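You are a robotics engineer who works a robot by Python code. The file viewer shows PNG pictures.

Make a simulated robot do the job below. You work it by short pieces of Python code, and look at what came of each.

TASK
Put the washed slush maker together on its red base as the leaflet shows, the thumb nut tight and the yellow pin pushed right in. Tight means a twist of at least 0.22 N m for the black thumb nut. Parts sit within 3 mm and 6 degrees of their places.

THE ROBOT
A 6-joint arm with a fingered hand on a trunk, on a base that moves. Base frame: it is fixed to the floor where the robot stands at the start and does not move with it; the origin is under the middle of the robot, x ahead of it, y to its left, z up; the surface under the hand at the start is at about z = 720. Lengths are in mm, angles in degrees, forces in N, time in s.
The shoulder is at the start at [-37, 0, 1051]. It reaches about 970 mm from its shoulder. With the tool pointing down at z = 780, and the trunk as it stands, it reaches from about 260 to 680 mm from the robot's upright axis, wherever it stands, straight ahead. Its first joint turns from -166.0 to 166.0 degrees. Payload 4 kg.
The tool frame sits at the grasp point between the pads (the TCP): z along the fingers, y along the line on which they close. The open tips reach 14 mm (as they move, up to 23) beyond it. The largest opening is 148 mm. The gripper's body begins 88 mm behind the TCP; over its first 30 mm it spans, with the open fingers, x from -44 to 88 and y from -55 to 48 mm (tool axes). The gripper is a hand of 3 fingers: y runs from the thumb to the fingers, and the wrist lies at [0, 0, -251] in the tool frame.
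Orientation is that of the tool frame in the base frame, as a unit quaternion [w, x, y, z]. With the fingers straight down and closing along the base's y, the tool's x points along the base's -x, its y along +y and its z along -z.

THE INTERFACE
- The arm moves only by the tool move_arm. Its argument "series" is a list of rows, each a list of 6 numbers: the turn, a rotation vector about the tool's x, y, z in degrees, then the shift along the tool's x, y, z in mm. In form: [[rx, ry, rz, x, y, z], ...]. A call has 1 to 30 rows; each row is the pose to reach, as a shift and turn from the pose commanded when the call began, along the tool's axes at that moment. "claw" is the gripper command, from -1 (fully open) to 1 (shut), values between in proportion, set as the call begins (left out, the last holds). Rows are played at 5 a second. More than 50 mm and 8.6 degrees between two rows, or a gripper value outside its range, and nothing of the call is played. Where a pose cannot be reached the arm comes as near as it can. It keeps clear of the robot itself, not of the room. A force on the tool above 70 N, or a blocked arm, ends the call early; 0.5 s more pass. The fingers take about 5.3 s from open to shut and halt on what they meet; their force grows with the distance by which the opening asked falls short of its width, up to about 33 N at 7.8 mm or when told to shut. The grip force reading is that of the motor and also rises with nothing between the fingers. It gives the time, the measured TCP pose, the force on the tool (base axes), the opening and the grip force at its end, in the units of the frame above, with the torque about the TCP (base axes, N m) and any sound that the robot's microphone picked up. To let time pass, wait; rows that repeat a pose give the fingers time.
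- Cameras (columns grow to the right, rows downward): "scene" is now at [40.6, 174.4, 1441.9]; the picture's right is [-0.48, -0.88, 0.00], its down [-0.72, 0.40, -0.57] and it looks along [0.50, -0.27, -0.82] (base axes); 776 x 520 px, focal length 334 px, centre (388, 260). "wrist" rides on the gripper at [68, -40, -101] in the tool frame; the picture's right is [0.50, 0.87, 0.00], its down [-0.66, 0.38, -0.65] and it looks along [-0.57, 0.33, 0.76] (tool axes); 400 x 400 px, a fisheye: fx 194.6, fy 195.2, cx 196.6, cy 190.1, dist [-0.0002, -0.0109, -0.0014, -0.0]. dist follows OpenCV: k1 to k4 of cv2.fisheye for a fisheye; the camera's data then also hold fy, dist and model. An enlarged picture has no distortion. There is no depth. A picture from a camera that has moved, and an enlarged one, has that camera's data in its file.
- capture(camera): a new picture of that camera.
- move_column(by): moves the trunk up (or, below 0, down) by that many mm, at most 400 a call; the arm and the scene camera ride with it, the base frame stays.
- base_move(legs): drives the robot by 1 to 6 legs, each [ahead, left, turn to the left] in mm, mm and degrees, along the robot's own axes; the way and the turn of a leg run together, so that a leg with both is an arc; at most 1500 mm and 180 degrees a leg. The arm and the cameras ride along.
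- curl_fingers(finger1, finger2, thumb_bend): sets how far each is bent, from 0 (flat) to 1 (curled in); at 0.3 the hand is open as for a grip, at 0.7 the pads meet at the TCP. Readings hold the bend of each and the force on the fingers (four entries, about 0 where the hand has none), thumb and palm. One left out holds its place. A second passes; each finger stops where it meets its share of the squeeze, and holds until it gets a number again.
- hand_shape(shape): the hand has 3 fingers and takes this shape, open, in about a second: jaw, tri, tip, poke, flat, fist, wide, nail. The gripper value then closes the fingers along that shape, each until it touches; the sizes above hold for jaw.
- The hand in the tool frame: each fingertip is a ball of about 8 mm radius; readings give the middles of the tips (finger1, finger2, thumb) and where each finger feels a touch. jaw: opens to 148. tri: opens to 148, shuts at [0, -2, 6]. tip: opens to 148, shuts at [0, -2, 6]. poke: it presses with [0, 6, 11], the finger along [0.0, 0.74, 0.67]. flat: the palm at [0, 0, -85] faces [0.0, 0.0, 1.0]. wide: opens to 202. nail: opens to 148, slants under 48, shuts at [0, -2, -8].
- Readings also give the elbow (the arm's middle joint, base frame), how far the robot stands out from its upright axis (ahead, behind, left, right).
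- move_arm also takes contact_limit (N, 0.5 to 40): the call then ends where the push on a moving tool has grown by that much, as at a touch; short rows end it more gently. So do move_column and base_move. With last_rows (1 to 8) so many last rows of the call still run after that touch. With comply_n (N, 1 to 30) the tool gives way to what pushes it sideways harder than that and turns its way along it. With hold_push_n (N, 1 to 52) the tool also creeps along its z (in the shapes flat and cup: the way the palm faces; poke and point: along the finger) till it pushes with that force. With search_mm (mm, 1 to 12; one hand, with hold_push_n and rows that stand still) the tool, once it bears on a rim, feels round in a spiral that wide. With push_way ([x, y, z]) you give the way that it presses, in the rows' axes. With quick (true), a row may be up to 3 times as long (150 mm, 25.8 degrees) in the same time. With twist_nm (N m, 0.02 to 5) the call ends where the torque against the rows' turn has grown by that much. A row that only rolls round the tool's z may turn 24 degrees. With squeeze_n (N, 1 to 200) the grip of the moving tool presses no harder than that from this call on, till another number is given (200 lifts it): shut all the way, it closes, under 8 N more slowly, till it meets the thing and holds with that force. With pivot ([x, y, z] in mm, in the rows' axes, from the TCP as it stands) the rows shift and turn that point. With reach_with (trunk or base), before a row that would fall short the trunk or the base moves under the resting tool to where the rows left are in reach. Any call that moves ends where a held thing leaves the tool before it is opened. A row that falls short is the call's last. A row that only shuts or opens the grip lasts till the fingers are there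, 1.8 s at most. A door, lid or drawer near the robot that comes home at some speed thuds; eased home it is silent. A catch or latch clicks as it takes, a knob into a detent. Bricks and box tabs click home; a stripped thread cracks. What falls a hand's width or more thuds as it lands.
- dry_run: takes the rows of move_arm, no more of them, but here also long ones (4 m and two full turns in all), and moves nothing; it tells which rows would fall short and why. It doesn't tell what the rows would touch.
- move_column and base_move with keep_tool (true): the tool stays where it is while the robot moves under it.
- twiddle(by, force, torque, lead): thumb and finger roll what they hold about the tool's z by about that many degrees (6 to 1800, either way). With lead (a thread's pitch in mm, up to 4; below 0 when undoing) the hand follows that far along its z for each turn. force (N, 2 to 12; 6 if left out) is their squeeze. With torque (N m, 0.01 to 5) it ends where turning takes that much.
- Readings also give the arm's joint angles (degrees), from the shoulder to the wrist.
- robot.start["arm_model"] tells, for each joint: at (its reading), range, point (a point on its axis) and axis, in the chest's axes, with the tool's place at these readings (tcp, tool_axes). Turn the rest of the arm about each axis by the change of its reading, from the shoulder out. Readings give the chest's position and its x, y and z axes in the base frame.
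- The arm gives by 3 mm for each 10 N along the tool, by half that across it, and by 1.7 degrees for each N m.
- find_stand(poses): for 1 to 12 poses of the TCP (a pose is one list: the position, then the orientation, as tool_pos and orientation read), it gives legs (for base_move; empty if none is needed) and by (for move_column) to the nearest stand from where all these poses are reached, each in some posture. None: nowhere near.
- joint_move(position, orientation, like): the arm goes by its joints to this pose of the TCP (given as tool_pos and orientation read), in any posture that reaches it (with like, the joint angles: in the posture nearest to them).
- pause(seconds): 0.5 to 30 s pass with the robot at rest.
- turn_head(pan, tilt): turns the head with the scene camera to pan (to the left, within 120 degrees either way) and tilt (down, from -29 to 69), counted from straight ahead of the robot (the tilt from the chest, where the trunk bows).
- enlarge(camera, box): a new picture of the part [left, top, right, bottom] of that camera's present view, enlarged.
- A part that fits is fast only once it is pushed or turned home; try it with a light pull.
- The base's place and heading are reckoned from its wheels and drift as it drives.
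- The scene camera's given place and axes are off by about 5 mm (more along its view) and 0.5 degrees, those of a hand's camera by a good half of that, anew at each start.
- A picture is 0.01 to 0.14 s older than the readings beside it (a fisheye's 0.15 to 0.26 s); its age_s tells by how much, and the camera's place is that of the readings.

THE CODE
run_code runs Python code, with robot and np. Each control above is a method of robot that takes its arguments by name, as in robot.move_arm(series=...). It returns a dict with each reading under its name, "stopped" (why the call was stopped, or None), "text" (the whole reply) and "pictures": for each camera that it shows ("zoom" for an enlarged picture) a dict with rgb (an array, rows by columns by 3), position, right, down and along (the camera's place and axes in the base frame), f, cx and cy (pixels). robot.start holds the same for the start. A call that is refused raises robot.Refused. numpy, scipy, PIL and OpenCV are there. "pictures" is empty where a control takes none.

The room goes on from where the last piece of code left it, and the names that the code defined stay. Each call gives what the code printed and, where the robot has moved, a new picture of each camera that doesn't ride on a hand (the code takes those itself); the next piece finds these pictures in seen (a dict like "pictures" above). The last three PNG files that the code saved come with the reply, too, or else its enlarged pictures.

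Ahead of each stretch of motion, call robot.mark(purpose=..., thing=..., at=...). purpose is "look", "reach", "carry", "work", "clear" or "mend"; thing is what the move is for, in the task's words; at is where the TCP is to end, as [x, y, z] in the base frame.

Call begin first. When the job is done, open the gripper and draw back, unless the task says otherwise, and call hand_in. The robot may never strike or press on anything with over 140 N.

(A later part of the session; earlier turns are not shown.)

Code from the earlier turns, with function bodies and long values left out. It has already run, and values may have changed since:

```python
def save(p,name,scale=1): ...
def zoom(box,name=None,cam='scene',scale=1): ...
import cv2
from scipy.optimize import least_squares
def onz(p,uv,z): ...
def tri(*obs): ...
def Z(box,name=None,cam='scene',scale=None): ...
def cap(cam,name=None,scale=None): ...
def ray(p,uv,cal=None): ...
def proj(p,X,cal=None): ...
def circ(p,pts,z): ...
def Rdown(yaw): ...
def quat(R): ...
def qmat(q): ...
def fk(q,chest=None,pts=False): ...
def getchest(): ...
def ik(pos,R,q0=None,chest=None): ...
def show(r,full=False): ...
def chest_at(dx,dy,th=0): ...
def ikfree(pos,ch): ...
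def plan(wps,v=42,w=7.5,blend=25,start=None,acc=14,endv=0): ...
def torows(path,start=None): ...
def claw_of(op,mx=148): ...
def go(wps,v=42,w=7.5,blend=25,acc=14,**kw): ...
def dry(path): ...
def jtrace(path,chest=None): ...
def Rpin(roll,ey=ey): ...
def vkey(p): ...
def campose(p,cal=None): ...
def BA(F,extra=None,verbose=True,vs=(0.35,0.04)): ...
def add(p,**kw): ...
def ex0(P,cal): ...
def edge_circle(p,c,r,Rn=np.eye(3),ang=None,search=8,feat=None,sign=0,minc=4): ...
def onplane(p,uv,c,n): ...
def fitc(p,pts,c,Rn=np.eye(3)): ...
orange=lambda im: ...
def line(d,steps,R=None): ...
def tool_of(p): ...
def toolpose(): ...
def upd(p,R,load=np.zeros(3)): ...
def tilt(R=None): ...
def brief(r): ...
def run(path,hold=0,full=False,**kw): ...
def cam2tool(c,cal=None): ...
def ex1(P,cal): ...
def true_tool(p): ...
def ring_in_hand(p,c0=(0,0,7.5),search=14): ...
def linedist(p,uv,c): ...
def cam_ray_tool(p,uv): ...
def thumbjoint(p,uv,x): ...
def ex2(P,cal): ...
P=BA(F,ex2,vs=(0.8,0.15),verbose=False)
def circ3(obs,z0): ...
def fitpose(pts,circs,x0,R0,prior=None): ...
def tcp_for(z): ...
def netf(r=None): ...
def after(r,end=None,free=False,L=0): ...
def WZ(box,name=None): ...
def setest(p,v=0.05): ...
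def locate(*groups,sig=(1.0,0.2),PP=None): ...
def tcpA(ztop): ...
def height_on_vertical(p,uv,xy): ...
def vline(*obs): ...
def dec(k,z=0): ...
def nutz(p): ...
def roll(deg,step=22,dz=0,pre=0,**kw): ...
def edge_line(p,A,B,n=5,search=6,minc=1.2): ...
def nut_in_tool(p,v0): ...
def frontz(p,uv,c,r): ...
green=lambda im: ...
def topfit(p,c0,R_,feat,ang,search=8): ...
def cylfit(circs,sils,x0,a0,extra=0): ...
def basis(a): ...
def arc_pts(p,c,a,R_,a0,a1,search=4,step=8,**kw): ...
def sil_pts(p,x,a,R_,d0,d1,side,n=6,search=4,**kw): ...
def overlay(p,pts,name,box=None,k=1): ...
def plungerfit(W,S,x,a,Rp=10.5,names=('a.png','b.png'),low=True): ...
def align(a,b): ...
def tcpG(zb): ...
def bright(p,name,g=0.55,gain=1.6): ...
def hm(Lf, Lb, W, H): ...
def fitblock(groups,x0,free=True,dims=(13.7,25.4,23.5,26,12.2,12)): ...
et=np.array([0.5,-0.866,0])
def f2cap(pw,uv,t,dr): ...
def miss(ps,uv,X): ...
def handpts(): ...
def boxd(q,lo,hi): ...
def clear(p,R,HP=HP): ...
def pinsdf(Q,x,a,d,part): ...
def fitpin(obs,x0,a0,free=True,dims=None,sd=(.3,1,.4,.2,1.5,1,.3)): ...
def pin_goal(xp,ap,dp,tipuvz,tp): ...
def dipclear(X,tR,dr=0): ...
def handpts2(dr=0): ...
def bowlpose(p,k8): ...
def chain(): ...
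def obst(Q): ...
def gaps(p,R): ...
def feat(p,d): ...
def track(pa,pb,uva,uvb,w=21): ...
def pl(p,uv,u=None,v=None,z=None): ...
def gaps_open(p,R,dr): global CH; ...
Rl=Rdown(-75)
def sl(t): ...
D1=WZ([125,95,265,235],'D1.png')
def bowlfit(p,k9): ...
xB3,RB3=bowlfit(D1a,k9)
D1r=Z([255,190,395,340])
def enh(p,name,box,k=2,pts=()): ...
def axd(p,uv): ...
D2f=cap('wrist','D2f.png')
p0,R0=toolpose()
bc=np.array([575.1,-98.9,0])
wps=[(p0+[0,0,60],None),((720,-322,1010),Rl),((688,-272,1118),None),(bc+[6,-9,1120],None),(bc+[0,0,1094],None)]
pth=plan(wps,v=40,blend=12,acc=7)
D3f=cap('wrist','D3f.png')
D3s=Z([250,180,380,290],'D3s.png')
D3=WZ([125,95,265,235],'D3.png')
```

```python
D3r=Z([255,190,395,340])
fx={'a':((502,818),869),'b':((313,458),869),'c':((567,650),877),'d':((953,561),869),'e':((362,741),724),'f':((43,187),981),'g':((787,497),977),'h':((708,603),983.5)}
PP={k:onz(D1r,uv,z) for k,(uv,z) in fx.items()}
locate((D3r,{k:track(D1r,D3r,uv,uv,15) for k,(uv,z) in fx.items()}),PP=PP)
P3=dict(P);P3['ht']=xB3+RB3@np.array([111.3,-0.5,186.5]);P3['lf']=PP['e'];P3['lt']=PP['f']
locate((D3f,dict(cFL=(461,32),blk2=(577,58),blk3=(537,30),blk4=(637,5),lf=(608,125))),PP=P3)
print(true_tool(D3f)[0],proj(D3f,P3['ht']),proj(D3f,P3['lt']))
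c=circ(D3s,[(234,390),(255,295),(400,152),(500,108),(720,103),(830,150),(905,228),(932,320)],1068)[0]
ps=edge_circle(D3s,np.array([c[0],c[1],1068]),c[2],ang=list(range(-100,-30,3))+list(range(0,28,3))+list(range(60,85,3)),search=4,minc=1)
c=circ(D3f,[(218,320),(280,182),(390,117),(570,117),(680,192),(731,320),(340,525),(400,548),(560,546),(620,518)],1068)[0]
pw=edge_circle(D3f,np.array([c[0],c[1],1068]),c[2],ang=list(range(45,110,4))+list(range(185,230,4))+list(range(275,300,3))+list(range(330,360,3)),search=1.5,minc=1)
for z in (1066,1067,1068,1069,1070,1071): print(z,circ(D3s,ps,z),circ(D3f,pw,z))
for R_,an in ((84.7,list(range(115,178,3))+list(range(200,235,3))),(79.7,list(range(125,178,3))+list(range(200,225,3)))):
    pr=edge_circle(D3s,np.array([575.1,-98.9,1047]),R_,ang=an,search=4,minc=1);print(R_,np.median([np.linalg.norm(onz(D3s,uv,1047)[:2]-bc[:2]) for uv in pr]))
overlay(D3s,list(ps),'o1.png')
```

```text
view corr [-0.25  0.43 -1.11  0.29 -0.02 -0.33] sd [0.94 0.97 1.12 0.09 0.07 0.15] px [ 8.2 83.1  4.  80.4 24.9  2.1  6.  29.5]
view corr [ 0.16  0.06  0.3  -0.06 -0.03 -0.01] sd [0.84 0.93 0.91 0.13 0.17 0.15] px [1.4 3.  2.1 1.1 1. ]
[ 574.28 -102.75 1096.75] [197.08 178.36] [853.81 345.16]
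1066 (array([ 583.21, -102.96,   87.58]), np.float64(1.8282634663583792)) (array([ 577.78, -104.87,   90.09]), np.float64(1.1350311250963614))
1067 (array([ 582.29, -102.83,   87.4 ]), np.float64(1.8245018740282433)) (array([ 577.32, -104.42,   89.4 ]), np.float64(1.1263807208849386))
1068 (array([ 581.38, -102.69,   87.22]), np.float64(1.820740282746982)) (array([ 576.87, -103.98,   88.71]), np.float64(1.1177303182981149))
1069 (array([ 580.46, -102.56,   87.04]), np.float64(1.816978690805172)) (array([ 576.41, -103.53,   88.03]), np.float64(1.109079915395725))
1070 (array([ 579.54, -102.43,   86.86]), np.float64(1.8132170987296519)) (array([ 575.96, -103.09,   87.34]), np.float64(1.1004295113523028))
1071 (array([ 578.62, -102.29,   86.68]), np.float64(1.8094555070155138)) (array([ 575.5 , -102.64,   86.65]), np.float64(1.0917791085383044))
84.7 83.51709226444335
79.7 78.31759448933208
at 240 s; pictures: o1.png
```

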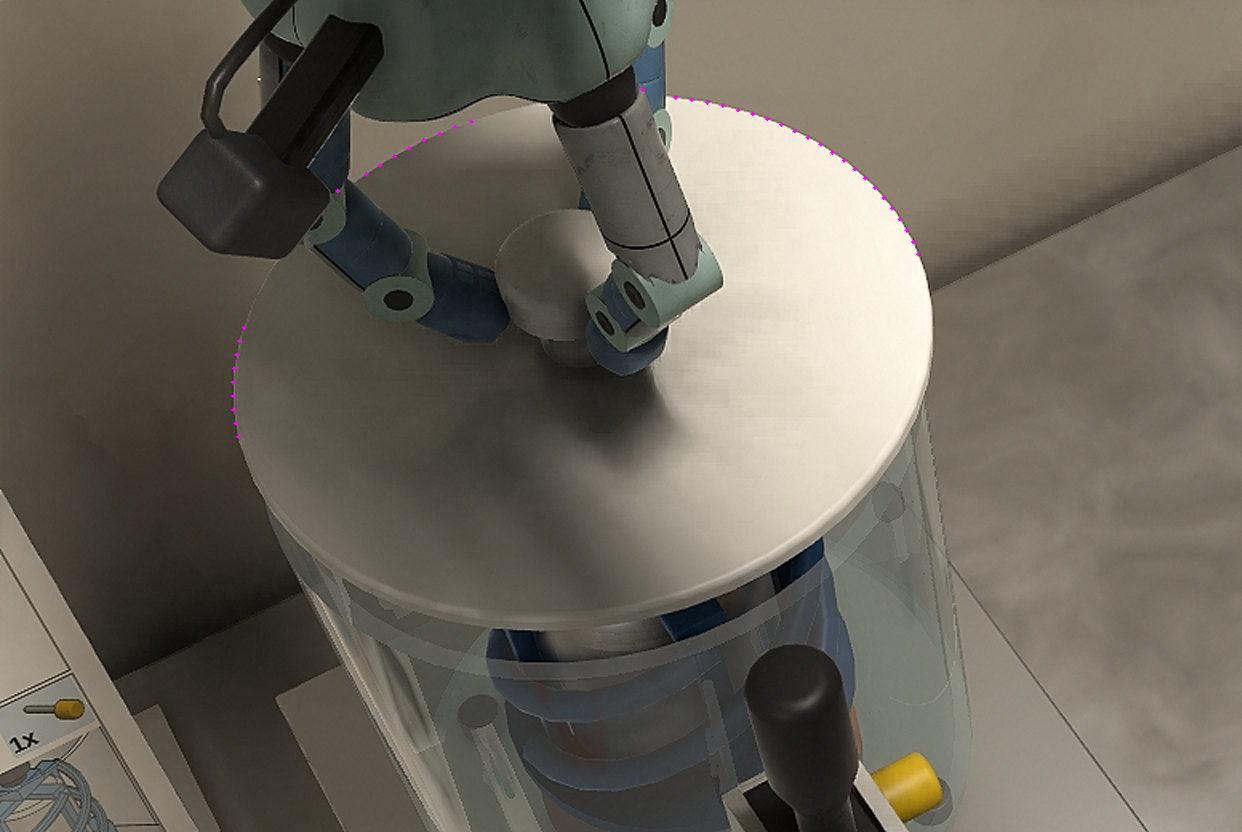

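```python
def match(pa,pb,uv,w=12,sr=5):
    def g(p):
        a=cv2.GaussianBlur(np.log(cv2.cvtColor(p['rgb'],cv2.COLOR_RGB2GRAY).astype(np.float32)+10),(0,0),1.0);return np.hypot(cv2.Sobel(a,-1,1,0),cv2.Sobel(a,-1,0,1))
    ga,gb=g(pa),g(pb);x,y=(np.array(uv)/pa['s']).round().astype(int);y=min(y,ga.shape[0]-w-sr-1)
    m=cv2.matchTemplate(gb[y-w-sr:y+w+sr+1,x-w-sr:x+w+sr+1],ga[y-w:y+w+1,x-w:x+w+1],cv2.TM_CCOEFF_NORMED)
    m2=cv2.resize(m,None,fx=10,fy=10,interpolation=cv2.INTER_CUBIC);j,i=np.unravel_index(m2.argmax(),m2.shape)
    return np.array(uv)+((np.array([i,j])+.5)/10-.5-sr)*pa['s'],m.max()
mm={k:match(D1r,D3r,uv) for k,(uv,z) in fx.items()};print({k:((v[0]-fx[k][0]).round(1),round(float(v[1]),2)) for k,v in mm.items()})
locate((D3r,{k:v[0] for k,v in mm.items() if v[1]>.75}),PP=PP)
def rc(p,pts,z):
    Q=np.array([onz(p,uv,z)[:2] for uv in pts]);f=lambda v:np.linalg.norm(Q-v[:2],axis=1)-v[2]
    s=least_squares(f,least_squares(f,[575,-100,86]).x,loss='cauchy',f_scale=.15);return s.x,np.median(np.abs(s.fun)).round(2)
for z in (1068,1069,1070,1071,1072): print(z,rc(D3s,ps,z),rc(D3f,pw,z))
pr=edge_circle(D1r,np.array([575.1,-98.9,1047.]),79.7,ang=np.arange(0,360,3),search=3,minc=.6)
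po=edge_circle(D1r,np.array([575.1,-98.9,1047.]),84.7,ang=np.arange(0,360,3),search=3,minc=.6)
for z in (1046,1047,1048): print('rim',z,rc(D1r,pr,z),rc(D1r,po,z))
for R_,an in ((84.7,list(range(115,178,3))+list(range(200,235,3))),(79.7,list(range(125,178,3))+list(range(200,225,3)))):
    pr=edge_circle(D3s,np.array([575.1,-98.9,1047]),R_,ang=an,search=4,minc=1);print(R_,np.median([np.linalg.norm(onz(D3s,uv,1047)[:2]-bc[:2]) for uv in pr]))
tp,tR=true_tool(D3f)
for u1,u2_ in [((815,445),(398,299)),((225,508),(604,321))]:
    X,e=tri((D3,u1),(D3s,u2_));print(X,e,tR.T@(X-tp))
X=tR.T@(onplane(D3,(815,445),tp+tR@et*8.3,tR@et)-tp);print(X)
pw2=edge_circle(D2f,np.array([732.5,-340.5,731.5]),86.4,ang=list(range(45,110,4))+list(range(185,230,4))+list(range(275,300,3))+list(range(330,360,3)),search=2.5,minc=1)
for z in (731,732,733):print('on table',z,circ(D2f,pw2,z)[0]-[*true_tool(D2f)[0][:2],0],true_tool(D2f)[0][2]-z)
```

```text
{'a': (array([-0.6,  0.7]), 0.84), 'b': (array([-1.8,  0.4]), 0.96), 'c': (array([0.6, 0.2]), 0.81), 'd': (array([ 4.1, -5.8]), 0.78), 'e': (array([-0.6,  0.4]), 0.97), 'f': (array([ 0.2, -0.2]), 0.99), 'g': (array([0.4, 0.9]), 0.92), 'h': (array([0.7, 0.6]), 0.91)}
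view corr [-0.4  -0.14  0.6   0.   -0.06  0.03] sd [0.84 0.86 0.91 0.07 0.07 0.09] px [1.2 1.7 0.3 6.5 0.7 1.  1.2 0.7]
1068 (array([ 578.91, -101.71,   86.54]), np.float64(0.17)) (array([ 576.74, -103.83,   88.73]), np.float64(0.09))
1069 (array([ 578.  , -101.58,   86.37]), np.float64(0.17)) (array([ 576.29, -103.39,   88.04]), np.float64(0.09))
1070 (array([ 577.08, -101.45,   86.19]), np.float64(0.17)) (array([ 575.83, -102.94,   87.36]), np.float64(0.09))
1071 (array([ 576.17, -101.32,   86.01]), np.float64(0.17)) (array([ 575.38, -102.5 ,   86.67]), np.float64(0.09))
1072 (array([ 575.26, -101.19,   85.83]), np.float64(0.17)) (array([ 574.92, -102.06,   85.98]), np.float64(0.09))
rim 1046 (array([575.86, -98.93,  79.9 ]), np.float64(0.1)) (array([575.87, -98.94,  84.99]), np.float64(0.1))
rim 1047 (array([574.99, -98.81,  79.74]), np.float64(0.1)) (array([575.  , -98.82,  84.82]), np.float64(0.1))
rim 1048 (array([574.13, -98.7 ,  79.58]), np.float64(0.1)) (array([574.13, -98.71,  84.65]), np.float64(0.1))
84.7 84.85962142962633
79.7 79.86395518311798
[ 573.72  -62.89 1108.86] [0.34 0.34] [ 38.72   9.61 -12.02]
[ 540.7  -101.97 1112.32] [0.05 0.05] [  9.3  -32.23 -15.66]
[37.07 11.82 -8.27]
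on table 731 [ 1.26 -1.6  87.64] 26.929547273266053
on table 732 [ 0.81 -1.15 86.95] 25.929547273266053
on table 733 [ 0.36 -0.69 86.26] 24.929547273266053
at 240 s; pictures: none, as the robot has not moved
```

```python
p0,R0=toolpose()
r=run(plan([(p0+[-0.9,2.0,-8],None)],v=4,acc=4))
D4f=cap('wrist');D4s=Z([250,180,380,290],'D4s.png');D4r=Z([255,190,395,340])
def relocate(p):
    mm={k:match(D1r,p,uv) for k,(uv,z) in fx.items() if k!='d'};locate((p,{k:v[0] for k,v in mm.items() if v[1]>.8}),PP=PP)
relocate(D4r)
def lidpts(p,c):
    return edge_circle(p,np.array(c),86.1,ang=list(range(-100,-30,2))+list(range(0,26,2))+list(range(60,85,2)),search=7,minc=1)
ps4=lidpts(D4s,[575,-99,1062])
for z in (1060,1061,1062,1063): print(z,rc(D4s,ps4,z))
```

```text
time: 241.0 | tool_pos: [573.2, -99.5, 1087.3] | orientation: [-0.001, 0.609, 0.793, 0.001] | force: [-0.1, 0.2, -1.1] | torque: [-0.01, -0.02, 0.0] | opening: 29.2 | grip_force: 14.0 | finger forces: [10.4, 12.4, 0.0, 0.1, 12.4, 0.1] | fingertips: [[18.7, 10.6, 4.9], [-20.4, 11.1, 5.8], [0.3, -20.1, 4.6]] | touch: [[14.0, 9.6, 6.2], [-15.8, 9.5, 6.1], [-0.5, -14.3, 5.5]] | joint angles: [-13.7, 17.0, 0.0, 99.5, -1.3, 58.2, -0.4] | joints allow a turn about the tool's z of: [170.0, -170.0] | chest position: [66.8, -212.5, 1158.1]
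  est [ 573.42  -98.93 1087.48] tilt,yaw [0.03 0.08] -75.07
view corr [-0.37 -0.1   0.12  0.04 -0.05 -0.06] sd [0.83 0.86 0.88 0.07 0.07 0.09] px [0.1 1.3 0.2 0.5 0.3 0.7]
1060 (array([576.97, -99.96,  86.88]), np.float64(0.17))
1061 (array([576.08, -99.84,  86.71]), np.float64(0.17))
1062 (array([575.19, -99.71,  86.53]), np.float64(0.17))
1063 (array([574.29, -99.59,  86.35]), np.float64(0.17))
at 241 s; pictures: scene, D4s.png
```

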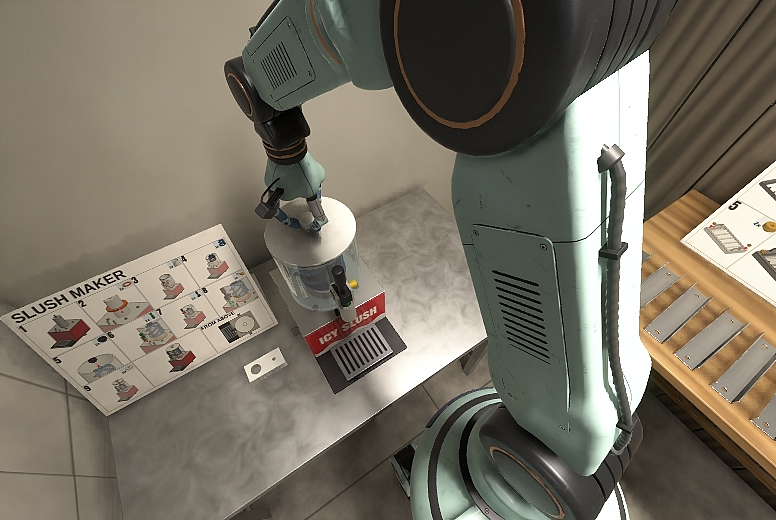

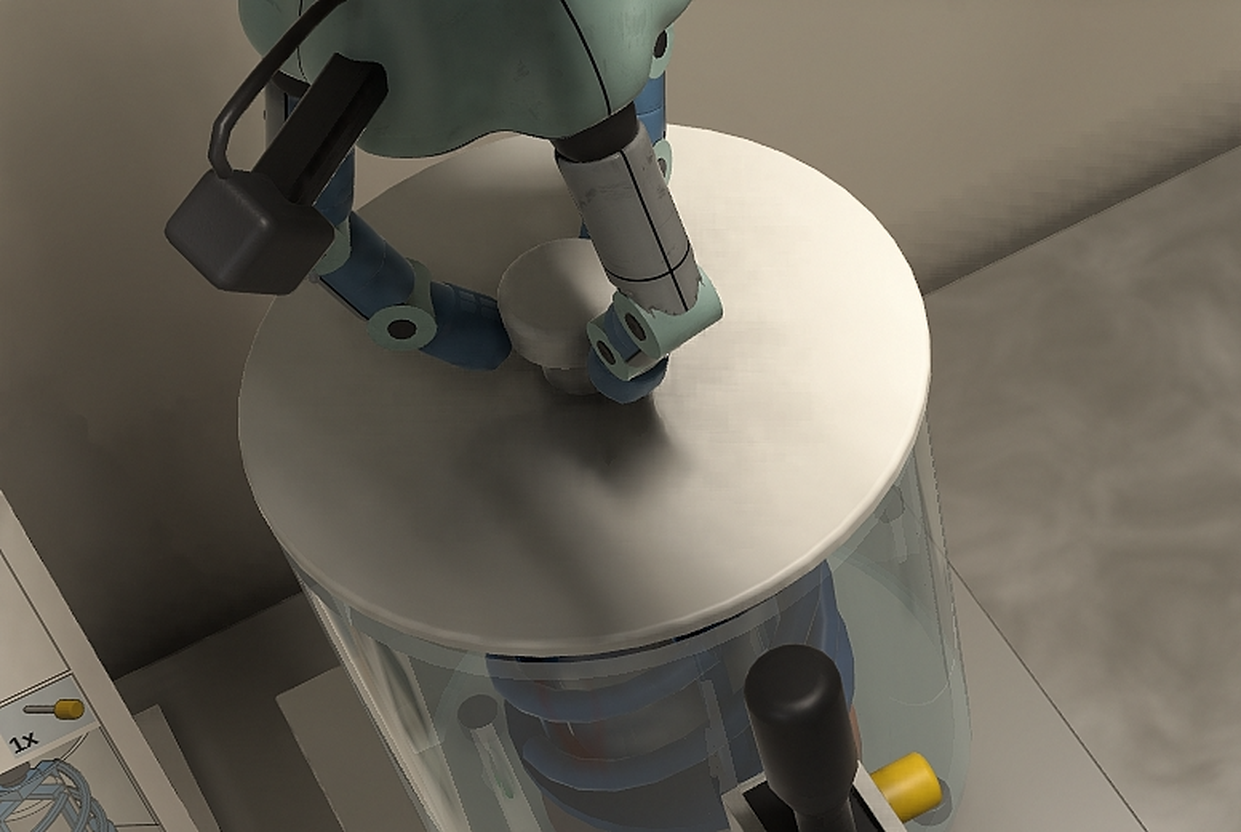

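```python
p0,R0=toolpose()
r=run([(p0+[-0.3,0.9,-d],R0) for d in (1.5,3,4.5,6,7.5,8.7,9.8,10.8,11.8,12.8,13.8,14.8)],contact_limit=3.5)
print(toolpose()[0]-p0)
D5f=cap('wrist','D5f.png');D5s=Z([250,180,380,290],'D5s.png');D5r=Z([255,190,395,340]);relocate(D5r)
ps5=lidpts(D5s,[574.7,-98.8,toolpose()[0][2]-25.2])
for z in (1051,1052,1053,1054): print(z,rc(D5s,ps5,z))
```

```text
time: 243.7 | tool_pos: [573.3, -98.6, 1077.8] | orientation: [0.0, 0.609, 0.793, 0.001] | force: [-0.1, 0.2, 0.6] | torque: [-0.04, 0.03, -0.03] | opening: 29.3 | grip_force: 14.1 | finger forces: [10.7, 13.1, 0.1, 0.1, 13.1, 0.0] | fingertips: [[18.7, 10.6, 4.9], [-20.4, 11.1, 5.8], [0.3, -20.1, 4.6]] | touch: [[14.0, 8.4, 5.9], [-15.9, 9.1, 6.5], [-0.5, -14.8, 5.8]] | joint angles: [-13.8, 17.7, 0.0, 100.3, -1.4, 56.7, -0.1] | joints allow a turn about the tool's z of: [170.0, -170.0] | chest position: [66.6, -212.5, 1158.1] | stopped in row 11: the force on the tool changed by as much as was asked; the commanded pose now lies on the row's line, as far along as the tool got
  est [ 573.3  -98.6 1077.9] tilt,yaw [0.07 0.09] -75.05
[-0.12  0.32 -9.58]
view corr [-0.51 -0.1   0.18  0.04 -0.05 -0.05] sd [0.85 0.86 0.89 0.07 0.07 0.09] px [0.1 1.6 0.  0.6 0.5 0.9]
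1051 (array([575.65, -99.65,  86.66]), np.float64(0.06))
1052 (array([574.77, -99.53,  86.48]), np.float64(0.06))
1053 (array([573.9 , -99.41,  86.31]), np.float64(0.06))
1054 (array([573.02, -99.29,  86.14]), np.float64(0.06))
at 244 s; pictures: scene, D5f.png, D5s.png
```

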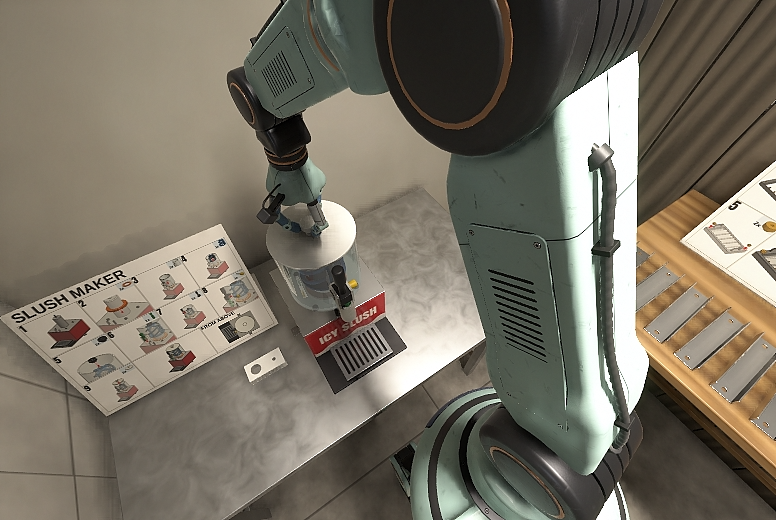

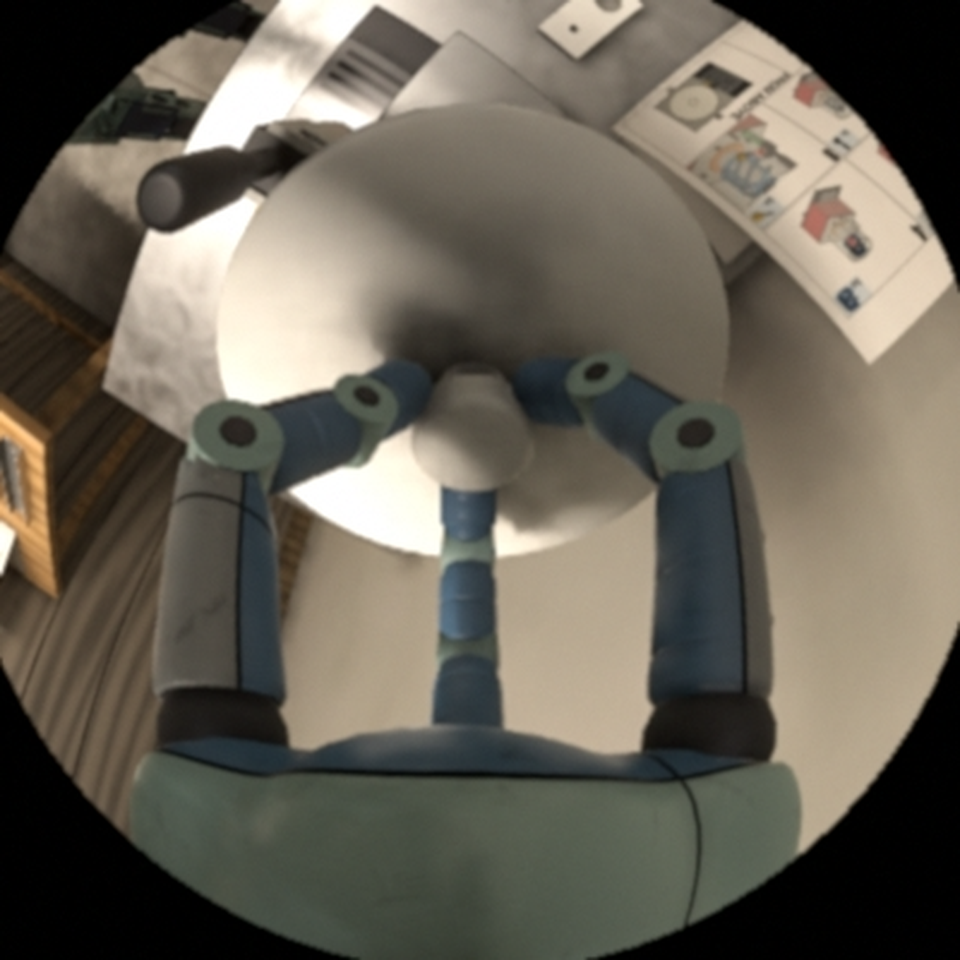

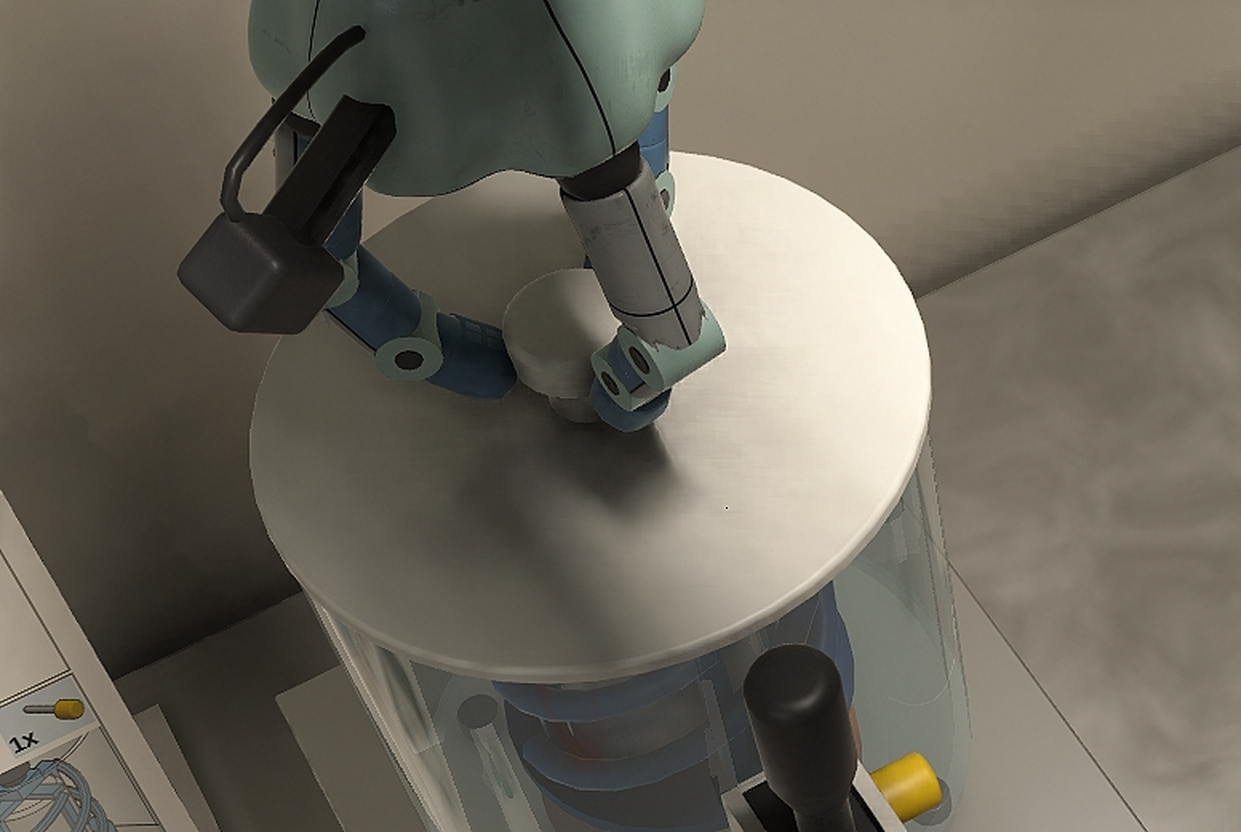

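```python
robot.mark(purpose='clear',thing='white lid',at=[500,-235,1190])
r=run([toolpose()],claw=claw_of(52,202))
p0,R0=toolpose()
r=run(plan([(p0+[0,0,70],None),((500,-235,1190),None)],v=36,acc=10,blend=14),claw=claw_of(90,202))
E1=Z([255,190,395,340],'E1.png');E1a=Z([315,255,395,310],'E1a.png');E1f=cap('wrist','E1f.png')
```

```text
time: 244.8 | tool_pos: [573.3, -98.6, 1077.6] | orientation: [-0.001, 0.609, 0.793, 0.001] | force: [1.0, 0.5, -1.0] | mean force: [0.1, 0.01, 0.41] | torque: [-0.04, 0.02, -0.01] | opening: 52.5 | grip_force: 0.0 | finger forces: [0.0, 0.0, 0.0, 0.0, 0.0, 0.0] | fingertips: [[29.8, 17.1, 6.0], [-30.0, 16.7, 5.9], [0.1, -34.4, 5.5]] | joint angles: [-13.8, 17.7, 0.0, 100.4, -1.3, 56.7, -0.2] | joints allow a turn about the tool's z of: [170.0, -170.0] | chest position: [66.7, -212.5, 1158.1]
  est [ 573.3   -98.6  1077.75] tilt,yaw [0.02 0.13] -75.05
time: 247.2 | tool_pos: [498.2, -237.3, 1188.9] | orientation: [-0.001, 0.609, 0.793, 0.002] | force: [-0.2, -0.2, 0.3] | torque: [0.01, 0.0, -0.02] | opening: 88.9 | grip_force: 0.0 | finger forces: [0.0, 0.0, 0.1, 0.0, 0.0, 0.0] | fingertips: [[46.2, 26.1, 6.2], [-46.1, 26.0, 5.7], [-0.5, -53.2, 5.7]] | joint angles: [3.9, -1.0, 0.0, 106.4, 0.6, 69.2, -18.7] | joints allow a turn about the tool's z of: [190.0, -150.0] | chest position: [66.6, -212.5, 1158.1]
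  est [ 499.17 -236.06 1189.49] tilt,yaw [0.03 0.17] -75.05
at 247 s; pictures: scene, E1.png, E1a.png, E1f.png
```

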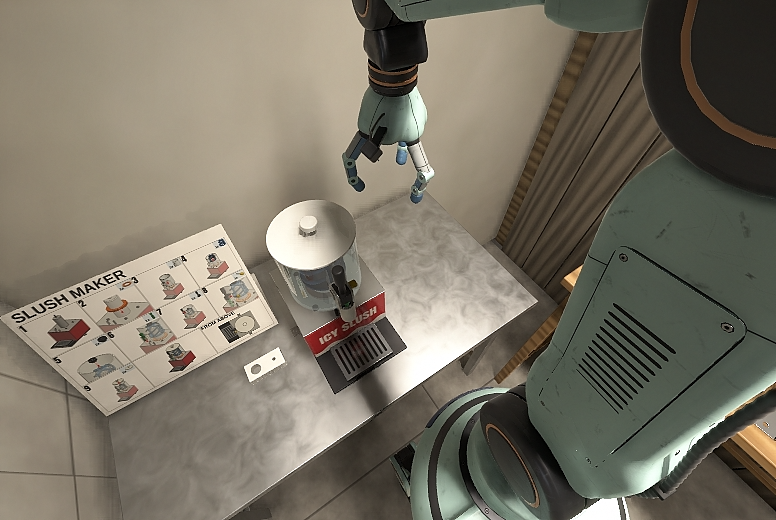

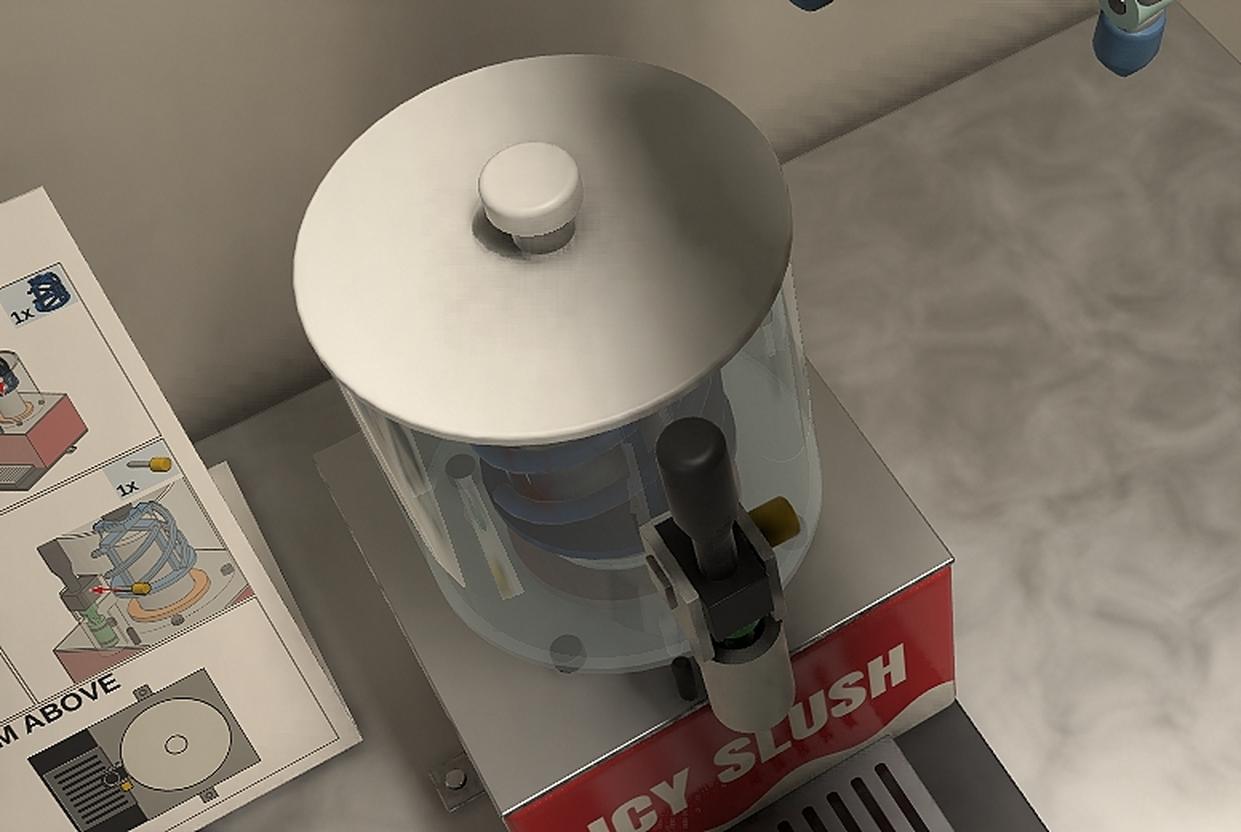

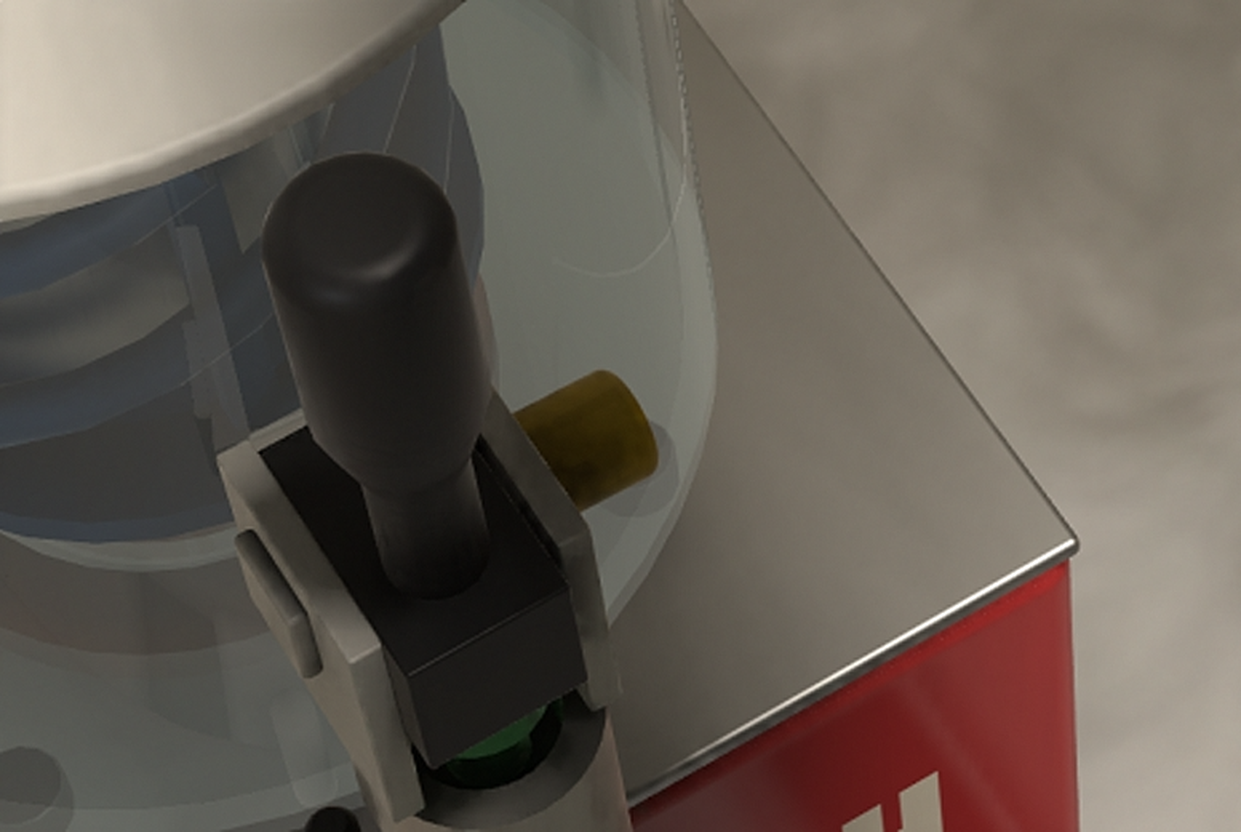

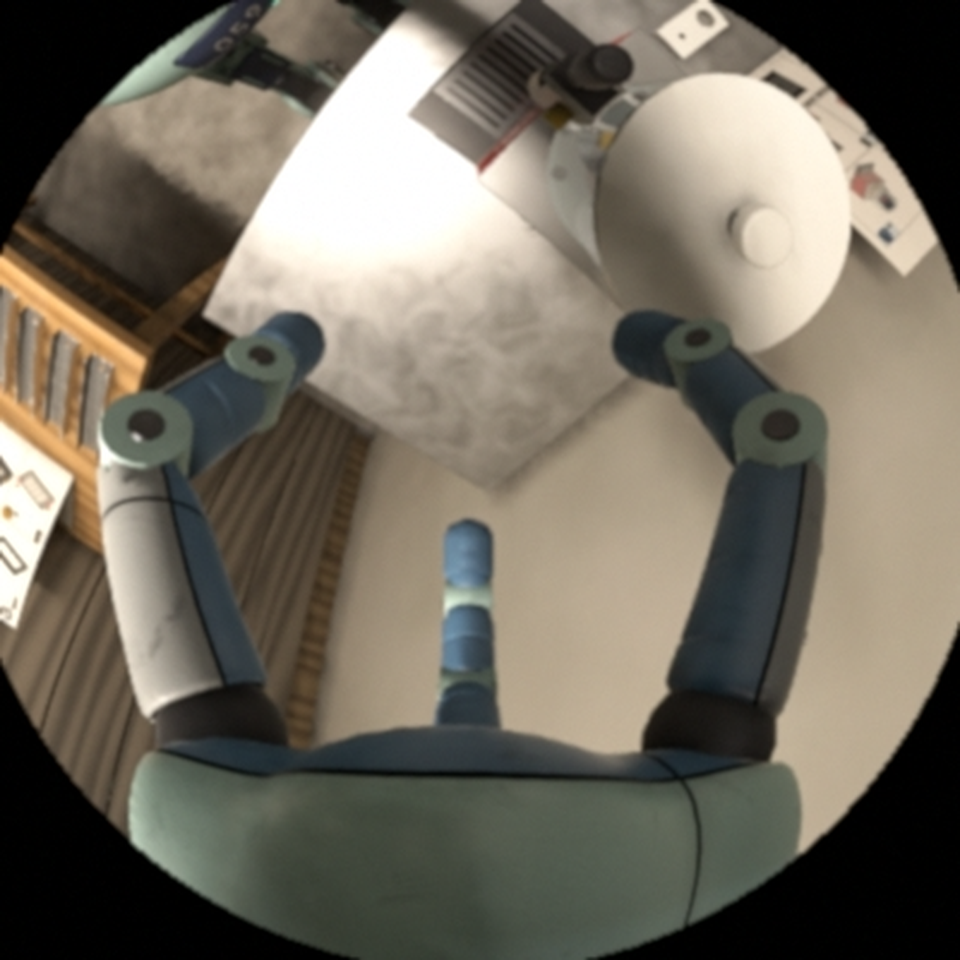

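```python
E2=WZ([212,22,262,72]);bright(E2,'E2.png',.6,1.8)
relocate(E1)
pe=edge_circle(E1,np.array([574.4,-99.4,1052.5]),86.3,ang=list(range(-100,85,2)),search=4,minc=1)
print(rc(E1,pe,1052.5))
pl_=edge_circle(E1,np.array([574.4,-99.4,1047.3]),86.3,ang=list(range(100,175,2))+list(range(205,250,2)),search=2,minc=1)
print(rc(E1,pl_,1047.3))
print('knob',circ(E1,[(478,186),(492,155),(533,141),(568,152),(581,178)],1080))
```

```text
cam says [ 499.52 -236.76 1189.46] est [ 499.28 -236.28 1189.48]
view corr [-0.23  0.07  0.03  0.02 -0.06  0.01] sd [0.82 0.86 0.88 0.07 0.06 0.09] px [0.3 1.7 0.5 0.3 0.7 0.1 0.5]
(array([574.36, -99.62,  86.09]), np.float64(0.1))
(array([575.19, -99.73,  86.65]), np.float64(0.08))
knob (array([574.46, -99.75,  17.3 ]), np.float64(0.4851847990555349))
at 247 s; pictures: E2.png
```

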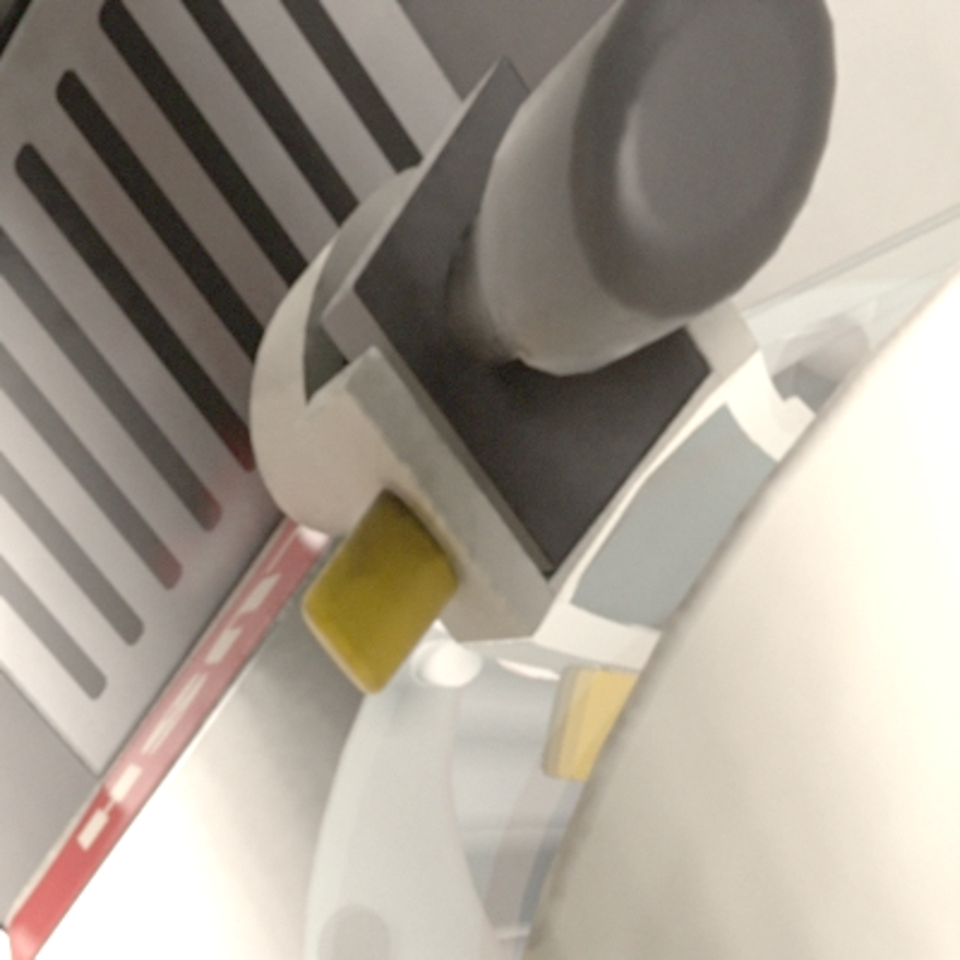

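Request:
hand_in()

```text
Handed in.
```

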